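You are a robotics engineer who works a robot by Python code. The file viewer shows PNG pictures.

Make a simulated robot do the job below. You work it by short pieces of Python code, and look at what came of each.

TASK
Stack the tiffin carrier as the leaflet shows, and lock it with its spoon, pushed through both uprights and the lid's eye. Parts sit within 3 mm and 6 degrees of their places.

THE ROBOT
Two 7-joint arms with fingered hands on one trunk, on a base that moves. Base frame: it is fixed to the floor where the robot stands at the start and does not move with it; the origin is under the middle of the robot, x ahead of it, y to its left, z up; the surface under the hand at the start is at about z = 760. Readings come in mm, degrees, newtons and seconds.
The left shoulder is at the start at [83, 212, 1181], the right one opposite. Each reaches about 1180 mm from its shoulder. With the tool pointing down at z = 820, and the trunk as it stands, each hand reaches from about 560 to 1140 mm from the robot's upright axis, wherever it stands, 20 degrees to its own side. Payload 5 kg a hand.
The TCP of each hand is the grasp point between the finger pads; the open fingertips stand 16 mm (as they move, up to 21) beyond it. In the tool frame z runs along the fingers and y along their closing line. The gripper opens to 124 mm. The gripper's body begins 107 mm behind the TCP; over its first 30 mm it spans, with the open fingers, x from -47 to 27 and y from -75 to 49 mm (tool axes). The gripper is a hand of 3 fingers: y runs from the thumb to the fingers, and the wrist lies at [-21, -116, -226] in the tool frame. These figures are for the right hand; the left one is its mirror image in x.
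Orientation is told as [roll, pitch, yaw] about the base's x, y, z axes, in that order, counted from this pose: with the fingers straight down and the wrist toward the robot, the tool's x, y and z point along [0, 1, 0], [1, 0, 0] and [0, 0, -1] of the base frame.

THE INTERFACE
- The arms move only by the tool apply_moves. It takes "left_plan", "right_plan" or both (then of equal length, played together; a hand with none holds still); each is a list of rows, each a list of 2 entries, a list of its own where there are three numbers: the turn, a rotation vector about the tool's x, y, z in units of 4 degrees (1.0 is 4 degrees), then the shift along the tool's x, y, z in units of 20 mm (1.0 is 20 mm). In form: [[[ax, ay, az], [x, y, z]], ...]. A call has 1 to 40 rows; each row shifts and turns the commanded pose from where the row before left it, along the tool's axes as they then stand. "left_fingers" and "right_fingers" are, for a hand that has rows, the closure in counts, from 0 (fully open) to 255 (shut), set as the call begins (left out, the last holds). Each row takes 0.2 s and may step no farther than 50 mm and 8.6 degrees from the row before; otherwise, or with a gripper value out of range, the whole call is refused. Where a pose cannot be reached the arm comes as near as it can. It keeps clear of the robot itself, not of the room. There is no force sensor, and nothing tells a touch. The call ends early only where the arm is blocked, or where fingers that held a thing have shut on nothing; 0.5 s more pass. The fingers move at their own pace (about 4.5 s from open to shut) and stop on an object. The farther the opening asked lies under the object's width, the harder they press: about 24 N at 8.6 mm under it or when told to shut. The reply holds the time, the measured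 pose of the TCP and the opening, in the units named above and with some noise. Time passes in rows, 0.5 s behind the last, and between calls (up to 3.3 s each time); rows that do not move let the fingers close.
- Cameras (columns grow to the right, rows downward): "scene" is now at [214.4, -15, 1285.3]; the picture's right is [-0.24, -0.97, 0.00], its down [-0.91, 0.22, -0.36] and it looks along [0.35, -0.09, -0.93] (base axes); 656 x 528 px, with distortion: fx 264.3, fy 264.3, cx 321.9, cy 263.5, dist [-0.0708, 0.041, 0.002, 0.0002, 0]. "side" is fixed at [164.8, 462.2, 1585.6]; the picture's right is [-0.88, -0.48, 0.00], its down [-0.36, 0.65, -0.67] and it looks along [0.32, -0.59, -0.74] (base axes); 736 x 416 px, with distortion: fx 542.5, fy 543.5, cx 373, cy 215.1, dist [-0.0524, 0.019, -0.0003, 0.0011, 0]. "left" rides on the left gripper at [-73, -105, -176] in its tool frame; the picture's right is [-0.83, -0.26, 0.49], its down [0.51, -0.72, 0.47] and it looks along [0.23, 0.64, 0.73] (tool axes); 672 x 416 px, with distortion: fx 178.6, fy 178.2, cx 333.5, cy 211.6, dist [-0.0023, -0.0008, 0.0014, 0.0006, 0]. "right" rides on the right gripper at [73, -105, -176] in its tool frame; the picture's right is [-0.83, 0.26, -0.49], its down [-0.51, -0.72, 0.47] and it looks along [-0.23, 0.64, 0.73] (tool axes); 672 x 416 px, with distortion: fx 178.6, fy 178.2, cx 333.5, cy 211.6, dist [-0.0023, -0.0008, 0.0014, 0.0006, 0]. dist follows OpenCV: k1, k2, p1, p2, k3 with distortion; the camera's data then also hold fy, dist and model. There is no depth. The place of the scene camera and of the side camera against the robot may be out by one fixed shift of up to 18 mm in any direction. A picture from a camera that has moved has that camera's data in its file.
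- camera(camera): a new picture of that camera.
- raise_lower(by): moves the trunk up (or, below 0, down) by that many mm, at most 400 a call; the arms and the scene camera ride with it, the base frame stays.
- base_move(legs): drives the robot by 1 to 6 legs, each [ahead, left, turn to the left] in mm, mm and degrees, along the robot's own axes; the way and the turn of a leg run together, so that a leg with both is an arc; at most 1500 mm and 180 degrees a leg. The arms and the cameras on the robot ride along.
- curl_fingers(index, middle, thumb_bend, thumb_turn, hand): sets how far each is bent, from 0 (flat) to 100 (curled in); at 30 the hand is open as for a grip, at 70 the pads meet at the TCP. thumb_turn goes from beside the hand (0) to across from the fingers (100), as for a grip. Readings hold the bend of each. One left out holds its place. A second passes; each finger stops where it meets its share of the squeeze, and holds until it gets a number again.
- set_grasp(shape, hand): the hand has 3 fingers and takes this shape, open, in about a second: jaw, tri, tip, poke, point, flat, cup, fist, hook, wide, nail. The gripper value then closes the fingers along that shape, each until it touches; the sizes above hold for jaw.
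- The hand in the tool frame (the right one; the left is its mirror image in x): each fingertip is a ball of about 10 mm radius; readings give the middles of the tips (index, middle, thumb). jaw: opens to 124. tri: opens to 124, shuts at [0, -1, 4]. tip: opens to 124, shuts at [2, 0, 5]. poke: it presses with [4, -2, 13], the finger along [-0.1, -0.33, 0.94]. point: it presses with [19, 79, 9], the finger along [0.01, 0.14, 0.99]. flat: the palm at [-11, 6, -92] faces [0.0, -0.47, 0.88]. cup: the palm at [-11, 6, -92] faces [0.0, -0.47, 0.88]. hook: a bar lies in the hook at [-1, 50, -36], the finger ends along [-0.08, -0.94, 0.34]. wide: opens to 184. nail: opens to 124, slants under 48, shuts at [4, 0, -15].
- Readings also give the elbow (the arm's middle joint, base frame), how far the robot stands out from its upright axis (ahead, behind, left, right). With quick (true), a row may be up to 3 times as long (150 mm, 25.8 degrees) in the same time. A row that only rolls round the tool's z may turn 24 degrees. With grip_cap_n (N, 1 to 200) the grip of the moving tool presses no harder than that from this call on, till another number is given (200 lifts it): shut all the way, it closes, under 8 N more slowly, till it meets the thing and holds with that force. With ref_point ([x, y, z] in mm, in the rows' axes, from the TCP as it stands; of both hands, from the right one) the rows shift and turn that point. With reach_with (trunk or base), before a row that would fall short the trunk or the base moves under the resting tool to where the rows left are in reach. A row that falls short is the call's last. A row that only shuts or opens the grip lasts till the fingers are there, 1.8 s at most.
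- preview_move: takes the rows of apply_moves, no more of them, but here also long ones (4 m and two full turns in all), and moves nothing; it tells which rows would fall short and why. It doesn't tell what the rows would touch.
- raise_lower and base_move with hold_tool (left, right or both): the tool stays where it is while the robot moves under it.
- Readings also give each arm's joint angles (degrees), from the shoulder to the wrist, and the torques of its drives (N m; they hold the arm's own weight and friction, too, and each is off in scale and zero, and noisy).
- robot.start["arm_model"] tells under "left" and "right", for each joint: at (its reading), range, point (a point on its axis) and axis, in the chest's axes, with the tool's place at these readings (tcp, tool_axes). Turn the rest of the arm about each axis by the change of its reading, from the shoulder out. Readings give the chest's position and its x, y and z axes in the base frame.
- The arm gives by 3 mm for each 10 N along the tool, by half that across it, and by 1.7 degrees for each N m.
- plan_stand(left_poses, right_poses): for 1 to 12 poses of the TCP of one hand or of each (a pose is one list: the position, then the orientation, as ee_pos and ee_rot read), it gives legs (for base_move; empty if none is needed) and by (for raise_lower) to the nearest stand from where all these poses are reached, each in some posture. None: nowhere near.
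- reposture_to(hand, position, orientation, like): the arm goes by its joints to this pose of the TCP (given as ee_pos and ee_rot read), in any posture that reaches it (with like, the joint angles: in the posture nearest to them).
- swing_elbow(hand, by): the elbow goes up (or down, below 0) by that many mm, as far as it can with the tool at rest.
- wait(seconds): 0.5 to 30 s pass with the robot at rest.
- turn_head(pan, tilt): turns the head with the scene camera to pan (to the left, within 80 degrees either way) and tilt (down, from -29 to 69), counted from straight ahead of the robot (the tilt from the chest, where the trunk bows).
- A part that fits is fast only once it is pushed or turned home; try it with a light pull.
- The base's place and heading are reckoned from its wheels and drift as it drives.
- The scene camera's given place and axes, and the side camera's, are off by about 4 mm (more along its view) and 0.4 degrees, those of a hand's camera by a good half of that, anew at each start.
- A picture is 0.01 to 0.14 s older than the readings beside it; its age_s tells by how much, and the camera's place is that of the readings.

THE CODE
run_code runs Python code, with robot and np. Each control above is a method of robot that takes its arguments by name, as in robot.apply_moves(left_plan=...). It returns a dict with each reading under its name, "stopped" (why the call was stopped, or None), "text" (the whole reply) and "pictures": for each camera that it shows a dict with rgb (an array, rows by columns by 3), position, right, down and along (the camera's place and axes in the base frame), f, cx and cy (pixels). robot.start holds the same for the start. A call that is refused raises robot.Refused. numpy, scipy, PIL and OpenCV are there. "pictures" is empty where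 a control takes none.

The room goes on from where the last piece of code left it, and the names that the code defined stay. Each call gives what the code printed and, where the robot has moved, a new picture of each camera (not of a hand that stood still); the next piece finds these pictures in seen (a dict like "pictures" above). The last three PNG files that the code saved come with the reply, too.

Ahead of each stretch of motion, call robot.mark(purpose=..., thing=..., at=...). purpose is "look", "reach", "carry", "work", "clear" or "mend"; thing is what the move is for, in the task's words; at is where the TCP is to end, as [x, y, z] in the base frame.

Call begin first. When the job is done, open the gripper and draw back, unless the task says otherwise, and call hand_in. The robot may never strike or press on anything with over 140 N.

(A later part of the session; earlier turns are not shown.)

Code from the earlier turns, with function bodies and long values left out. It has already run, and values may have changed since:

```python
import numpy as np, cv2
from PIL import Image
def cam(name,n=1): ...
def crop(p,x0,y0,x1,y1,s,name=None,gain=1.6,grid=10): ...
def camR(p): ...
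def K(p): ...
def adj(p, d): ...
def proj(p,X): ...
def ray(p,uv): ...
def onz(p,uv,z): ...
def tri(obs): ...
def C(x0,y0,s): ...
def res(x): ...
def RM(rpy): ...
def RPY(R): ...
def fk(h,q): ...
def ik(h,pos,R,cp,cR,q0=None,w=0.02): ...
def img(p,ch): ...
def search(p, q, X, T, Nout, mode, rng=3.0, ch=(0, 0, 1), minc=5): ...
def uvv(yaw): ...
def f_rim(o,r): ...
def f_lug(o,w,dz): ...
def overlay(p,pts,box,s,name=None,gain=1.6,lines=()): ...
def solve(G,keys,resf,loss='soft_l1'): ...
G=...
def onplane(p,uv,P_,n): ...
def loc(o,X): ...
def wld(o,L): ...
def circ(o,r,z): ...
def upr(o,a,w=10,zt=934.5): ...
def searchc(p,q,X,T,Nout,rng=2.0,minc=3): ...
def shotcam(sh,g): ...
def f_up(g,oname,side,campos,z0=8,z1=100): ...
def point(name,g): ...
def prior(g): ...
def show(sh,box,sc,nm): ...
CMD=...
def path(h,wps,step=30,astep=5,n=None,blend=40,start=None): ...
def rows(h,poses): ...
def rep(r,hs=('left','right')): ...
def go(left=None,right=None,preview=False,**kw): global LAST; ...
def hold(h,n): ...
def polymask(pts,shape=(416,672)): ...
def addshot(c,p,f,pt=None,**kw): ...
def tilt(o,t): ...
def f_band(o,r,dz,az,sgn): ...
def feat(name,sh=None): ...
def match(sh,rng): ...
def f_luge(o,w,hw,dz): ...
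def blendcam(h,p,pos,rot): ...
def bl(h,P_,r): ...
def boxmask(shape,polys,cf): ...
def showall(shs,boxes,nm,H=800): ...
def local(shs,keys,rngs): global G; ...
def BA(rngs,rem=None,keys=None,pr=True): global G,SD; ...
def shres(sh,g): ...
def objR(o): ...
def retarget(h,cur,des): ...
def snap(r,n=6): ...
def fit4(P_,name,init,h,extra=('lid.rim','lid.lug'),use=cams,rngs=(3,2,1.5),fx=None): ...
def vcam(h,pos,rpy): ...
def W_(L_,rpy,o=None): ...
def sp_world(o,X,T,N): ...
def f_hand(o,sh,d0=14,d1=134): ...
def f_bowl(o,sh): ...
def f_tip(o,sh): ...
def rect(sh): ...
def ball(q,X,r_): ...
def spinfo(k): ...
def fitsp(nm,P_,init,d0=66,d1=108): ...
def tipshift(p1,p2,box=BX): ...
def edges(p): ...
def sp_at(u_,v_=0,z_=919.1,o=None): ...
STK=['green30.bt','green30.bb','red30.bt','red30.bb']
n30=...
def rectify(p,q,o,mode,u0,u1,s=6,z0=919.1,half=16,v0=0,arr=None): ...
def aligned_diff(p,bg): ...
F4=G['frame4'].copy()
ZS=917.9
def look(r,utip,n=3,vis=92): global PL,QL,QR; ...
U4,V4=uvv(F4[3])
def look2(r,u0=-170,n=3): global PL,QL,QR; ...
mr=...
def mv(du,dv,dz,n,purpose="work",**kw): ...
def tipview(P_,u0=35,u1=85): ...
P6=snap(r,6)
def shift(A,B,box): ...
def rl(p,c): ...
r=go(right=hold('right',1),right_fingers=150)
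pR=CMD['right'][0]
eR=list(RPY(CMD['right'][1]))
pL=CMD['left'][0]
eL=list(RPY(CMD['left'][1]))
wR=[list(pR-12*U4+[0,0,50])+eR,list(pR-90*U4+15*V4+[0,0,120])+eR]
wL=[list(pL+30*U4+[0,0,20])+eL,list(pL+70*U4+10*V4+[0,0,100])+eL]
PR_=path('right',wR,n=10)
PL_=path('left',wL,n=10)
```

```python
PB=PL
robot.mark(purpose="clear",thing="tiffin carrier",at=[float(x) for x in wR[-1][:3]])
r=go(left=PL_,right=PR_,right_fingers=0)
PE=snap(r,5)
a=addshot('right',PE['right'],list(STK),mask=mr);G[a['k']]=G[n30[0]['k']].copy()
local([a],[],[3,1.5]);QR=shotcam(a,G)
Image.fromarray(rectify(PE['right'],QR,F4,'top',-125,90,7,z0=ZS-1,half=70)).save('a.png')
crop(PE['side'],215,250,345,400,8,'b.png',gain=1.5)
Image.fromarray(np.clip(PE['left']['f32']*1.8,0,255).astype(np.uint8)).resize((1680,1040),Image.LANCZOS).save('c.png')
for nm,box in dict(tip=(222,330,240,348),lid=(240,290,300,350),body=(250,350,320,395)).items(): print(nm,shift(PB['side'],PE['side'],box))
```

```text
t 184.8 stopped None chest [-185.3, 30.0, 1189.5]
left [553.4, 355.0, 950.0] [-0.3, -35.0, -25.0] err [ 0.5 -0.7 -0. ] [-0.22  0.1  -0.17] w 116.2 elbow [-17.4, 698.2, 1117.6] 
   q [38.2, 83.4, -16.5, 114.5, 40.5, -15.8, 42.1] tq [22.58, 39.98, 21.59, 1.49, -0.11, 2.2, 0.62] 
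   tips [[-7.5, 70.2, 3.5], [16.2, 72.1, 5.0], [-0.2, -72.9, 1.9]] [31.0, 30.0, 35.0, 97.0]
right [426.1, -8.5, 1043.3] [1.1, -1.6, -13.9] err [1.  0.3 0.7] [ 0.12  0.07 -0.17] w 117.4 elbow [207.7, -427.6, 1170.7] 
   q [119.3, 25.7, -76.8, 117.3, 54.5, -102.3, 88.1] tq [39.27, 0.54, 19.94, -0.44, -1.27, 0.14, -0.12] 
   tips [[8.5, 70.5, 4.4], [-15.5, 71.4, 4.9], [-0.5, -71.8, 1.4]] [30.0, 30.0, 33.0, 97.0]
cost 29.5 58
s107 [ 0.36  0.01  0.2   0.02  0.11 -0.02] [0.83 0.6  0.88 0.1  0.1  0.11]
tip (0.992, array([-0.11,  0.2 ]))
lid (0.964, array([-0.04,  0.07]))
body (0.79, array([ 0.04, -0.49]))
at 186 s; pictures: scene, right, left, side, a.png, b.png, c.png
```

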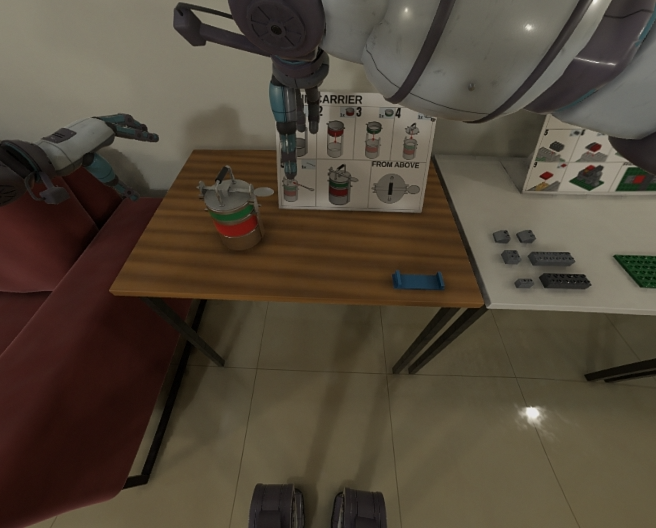

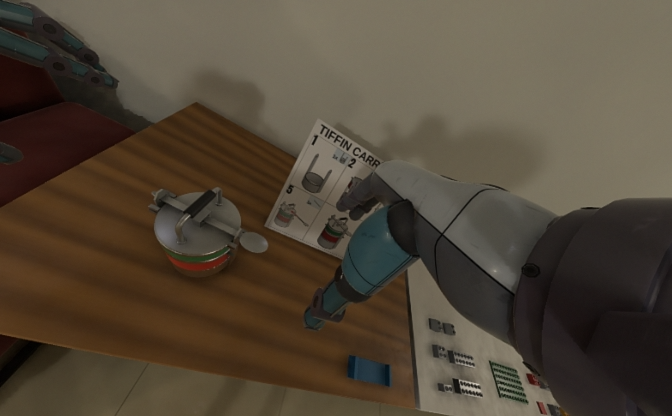

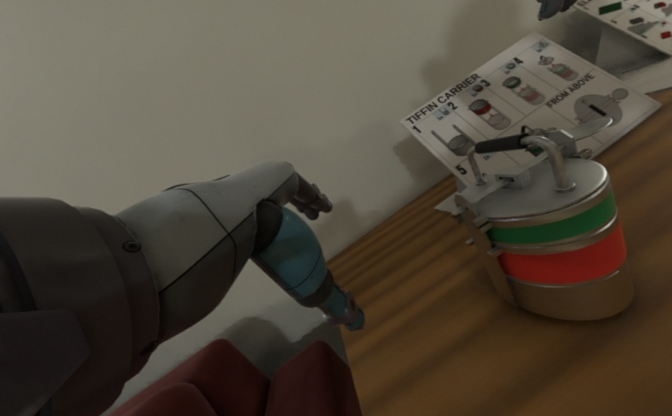

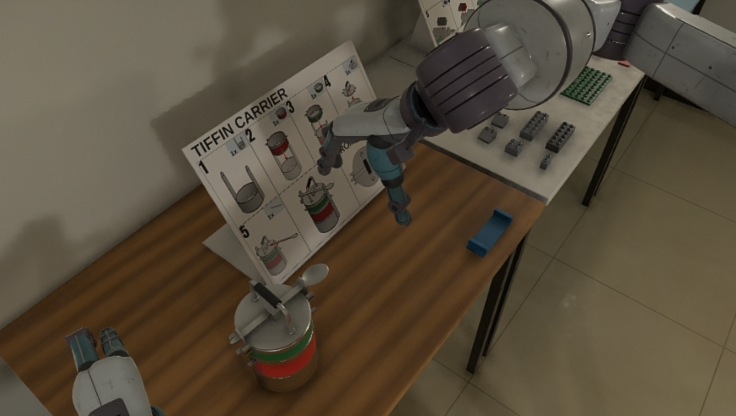

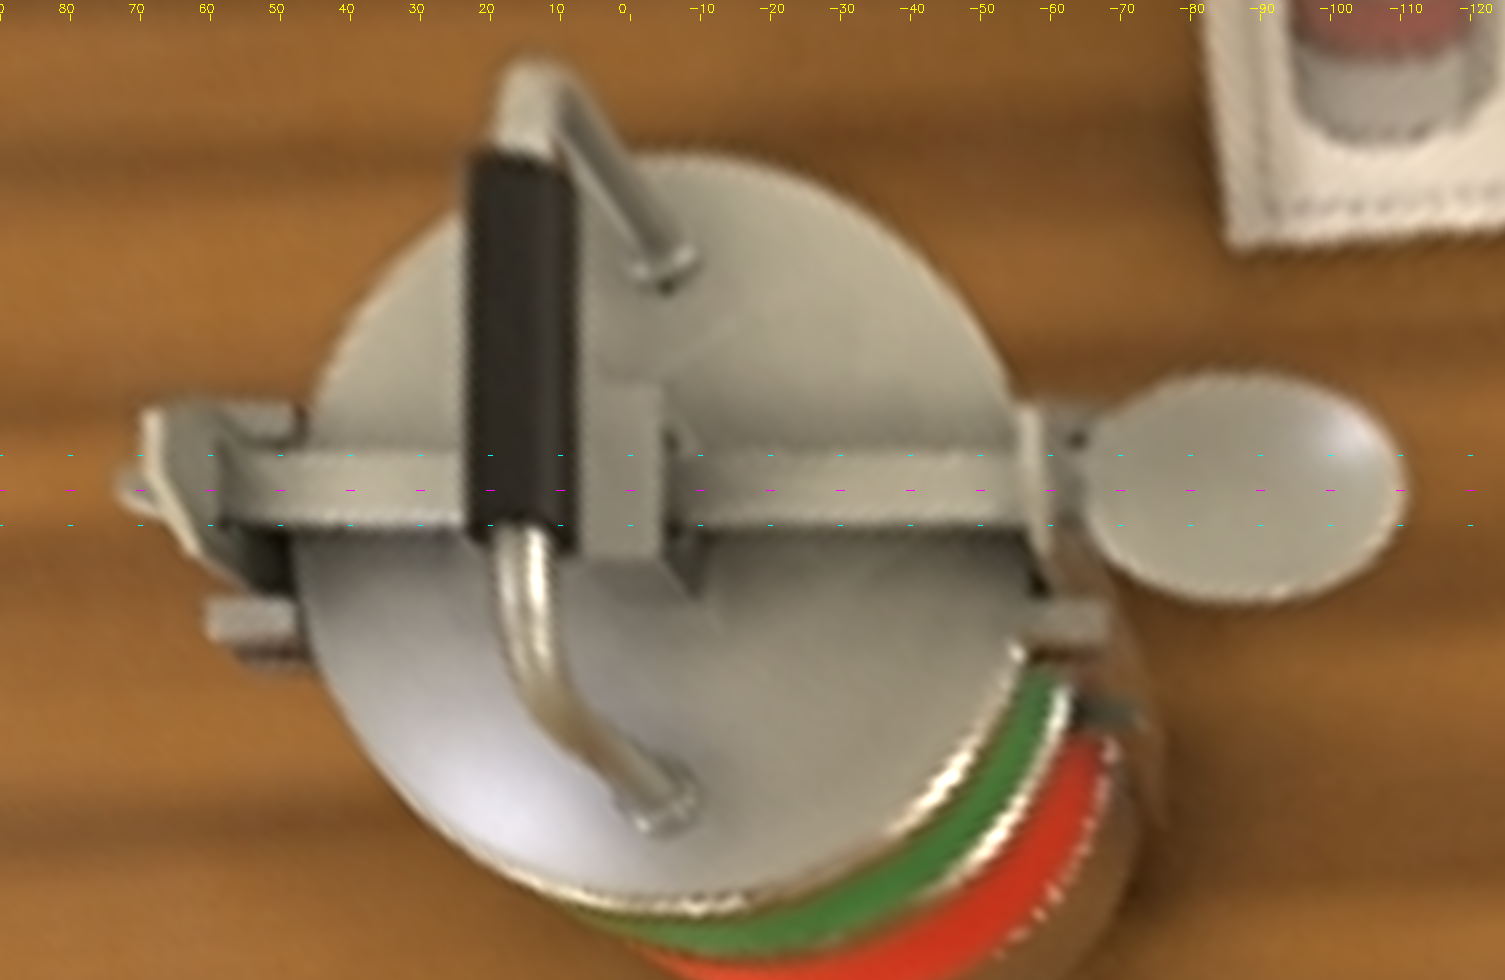

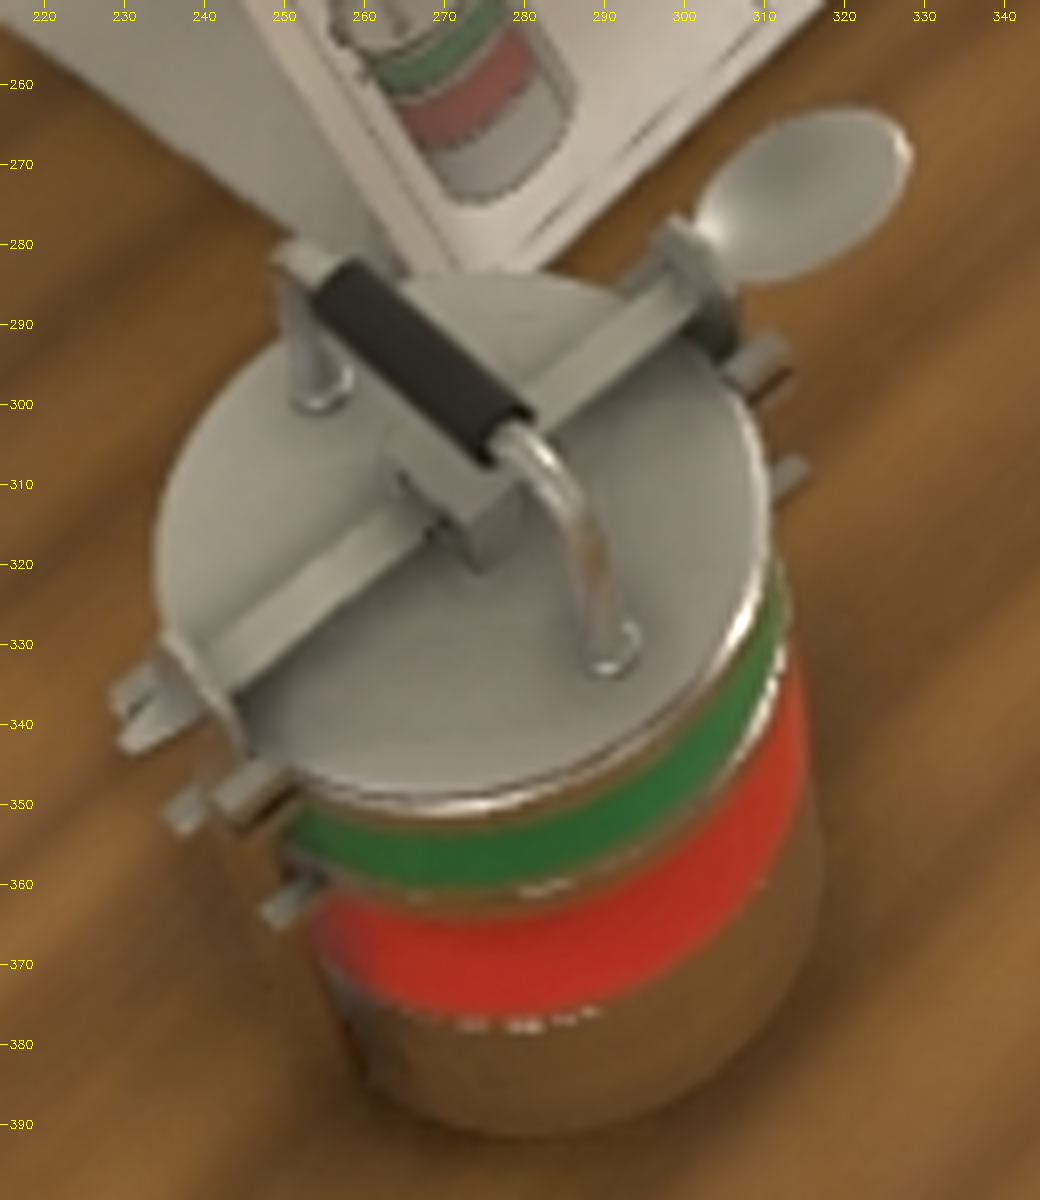

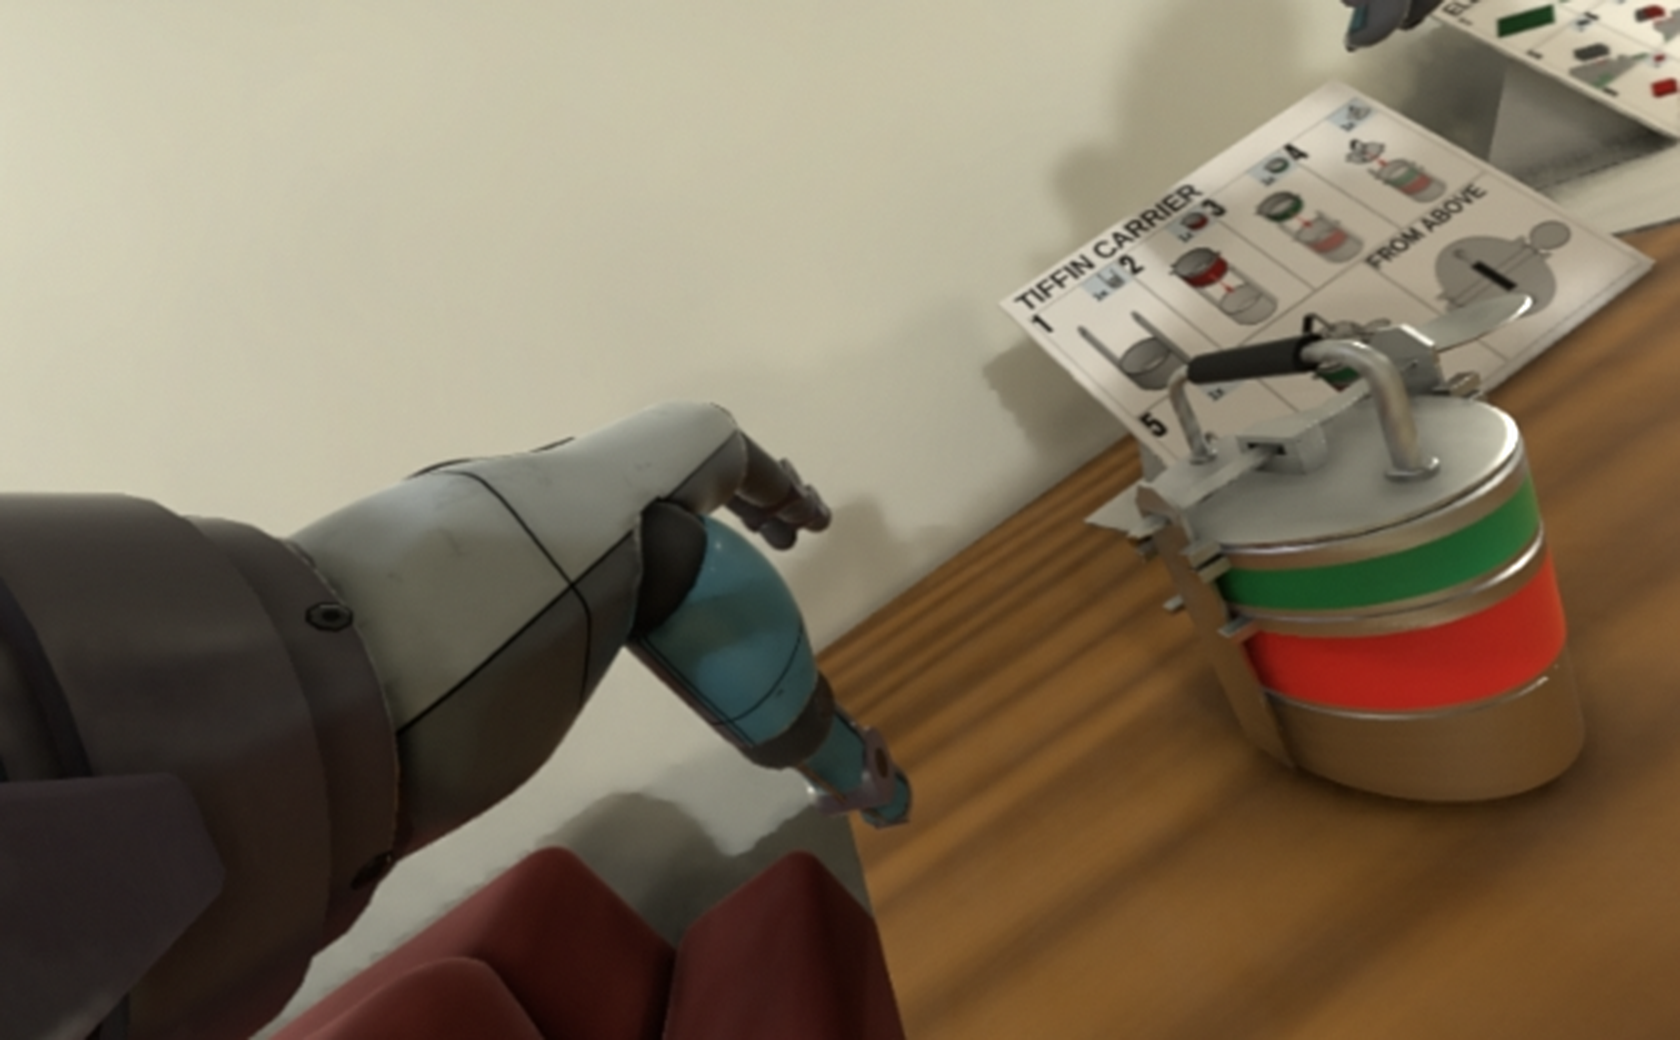

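Request:
hand_in()

```text
Handed in.
```

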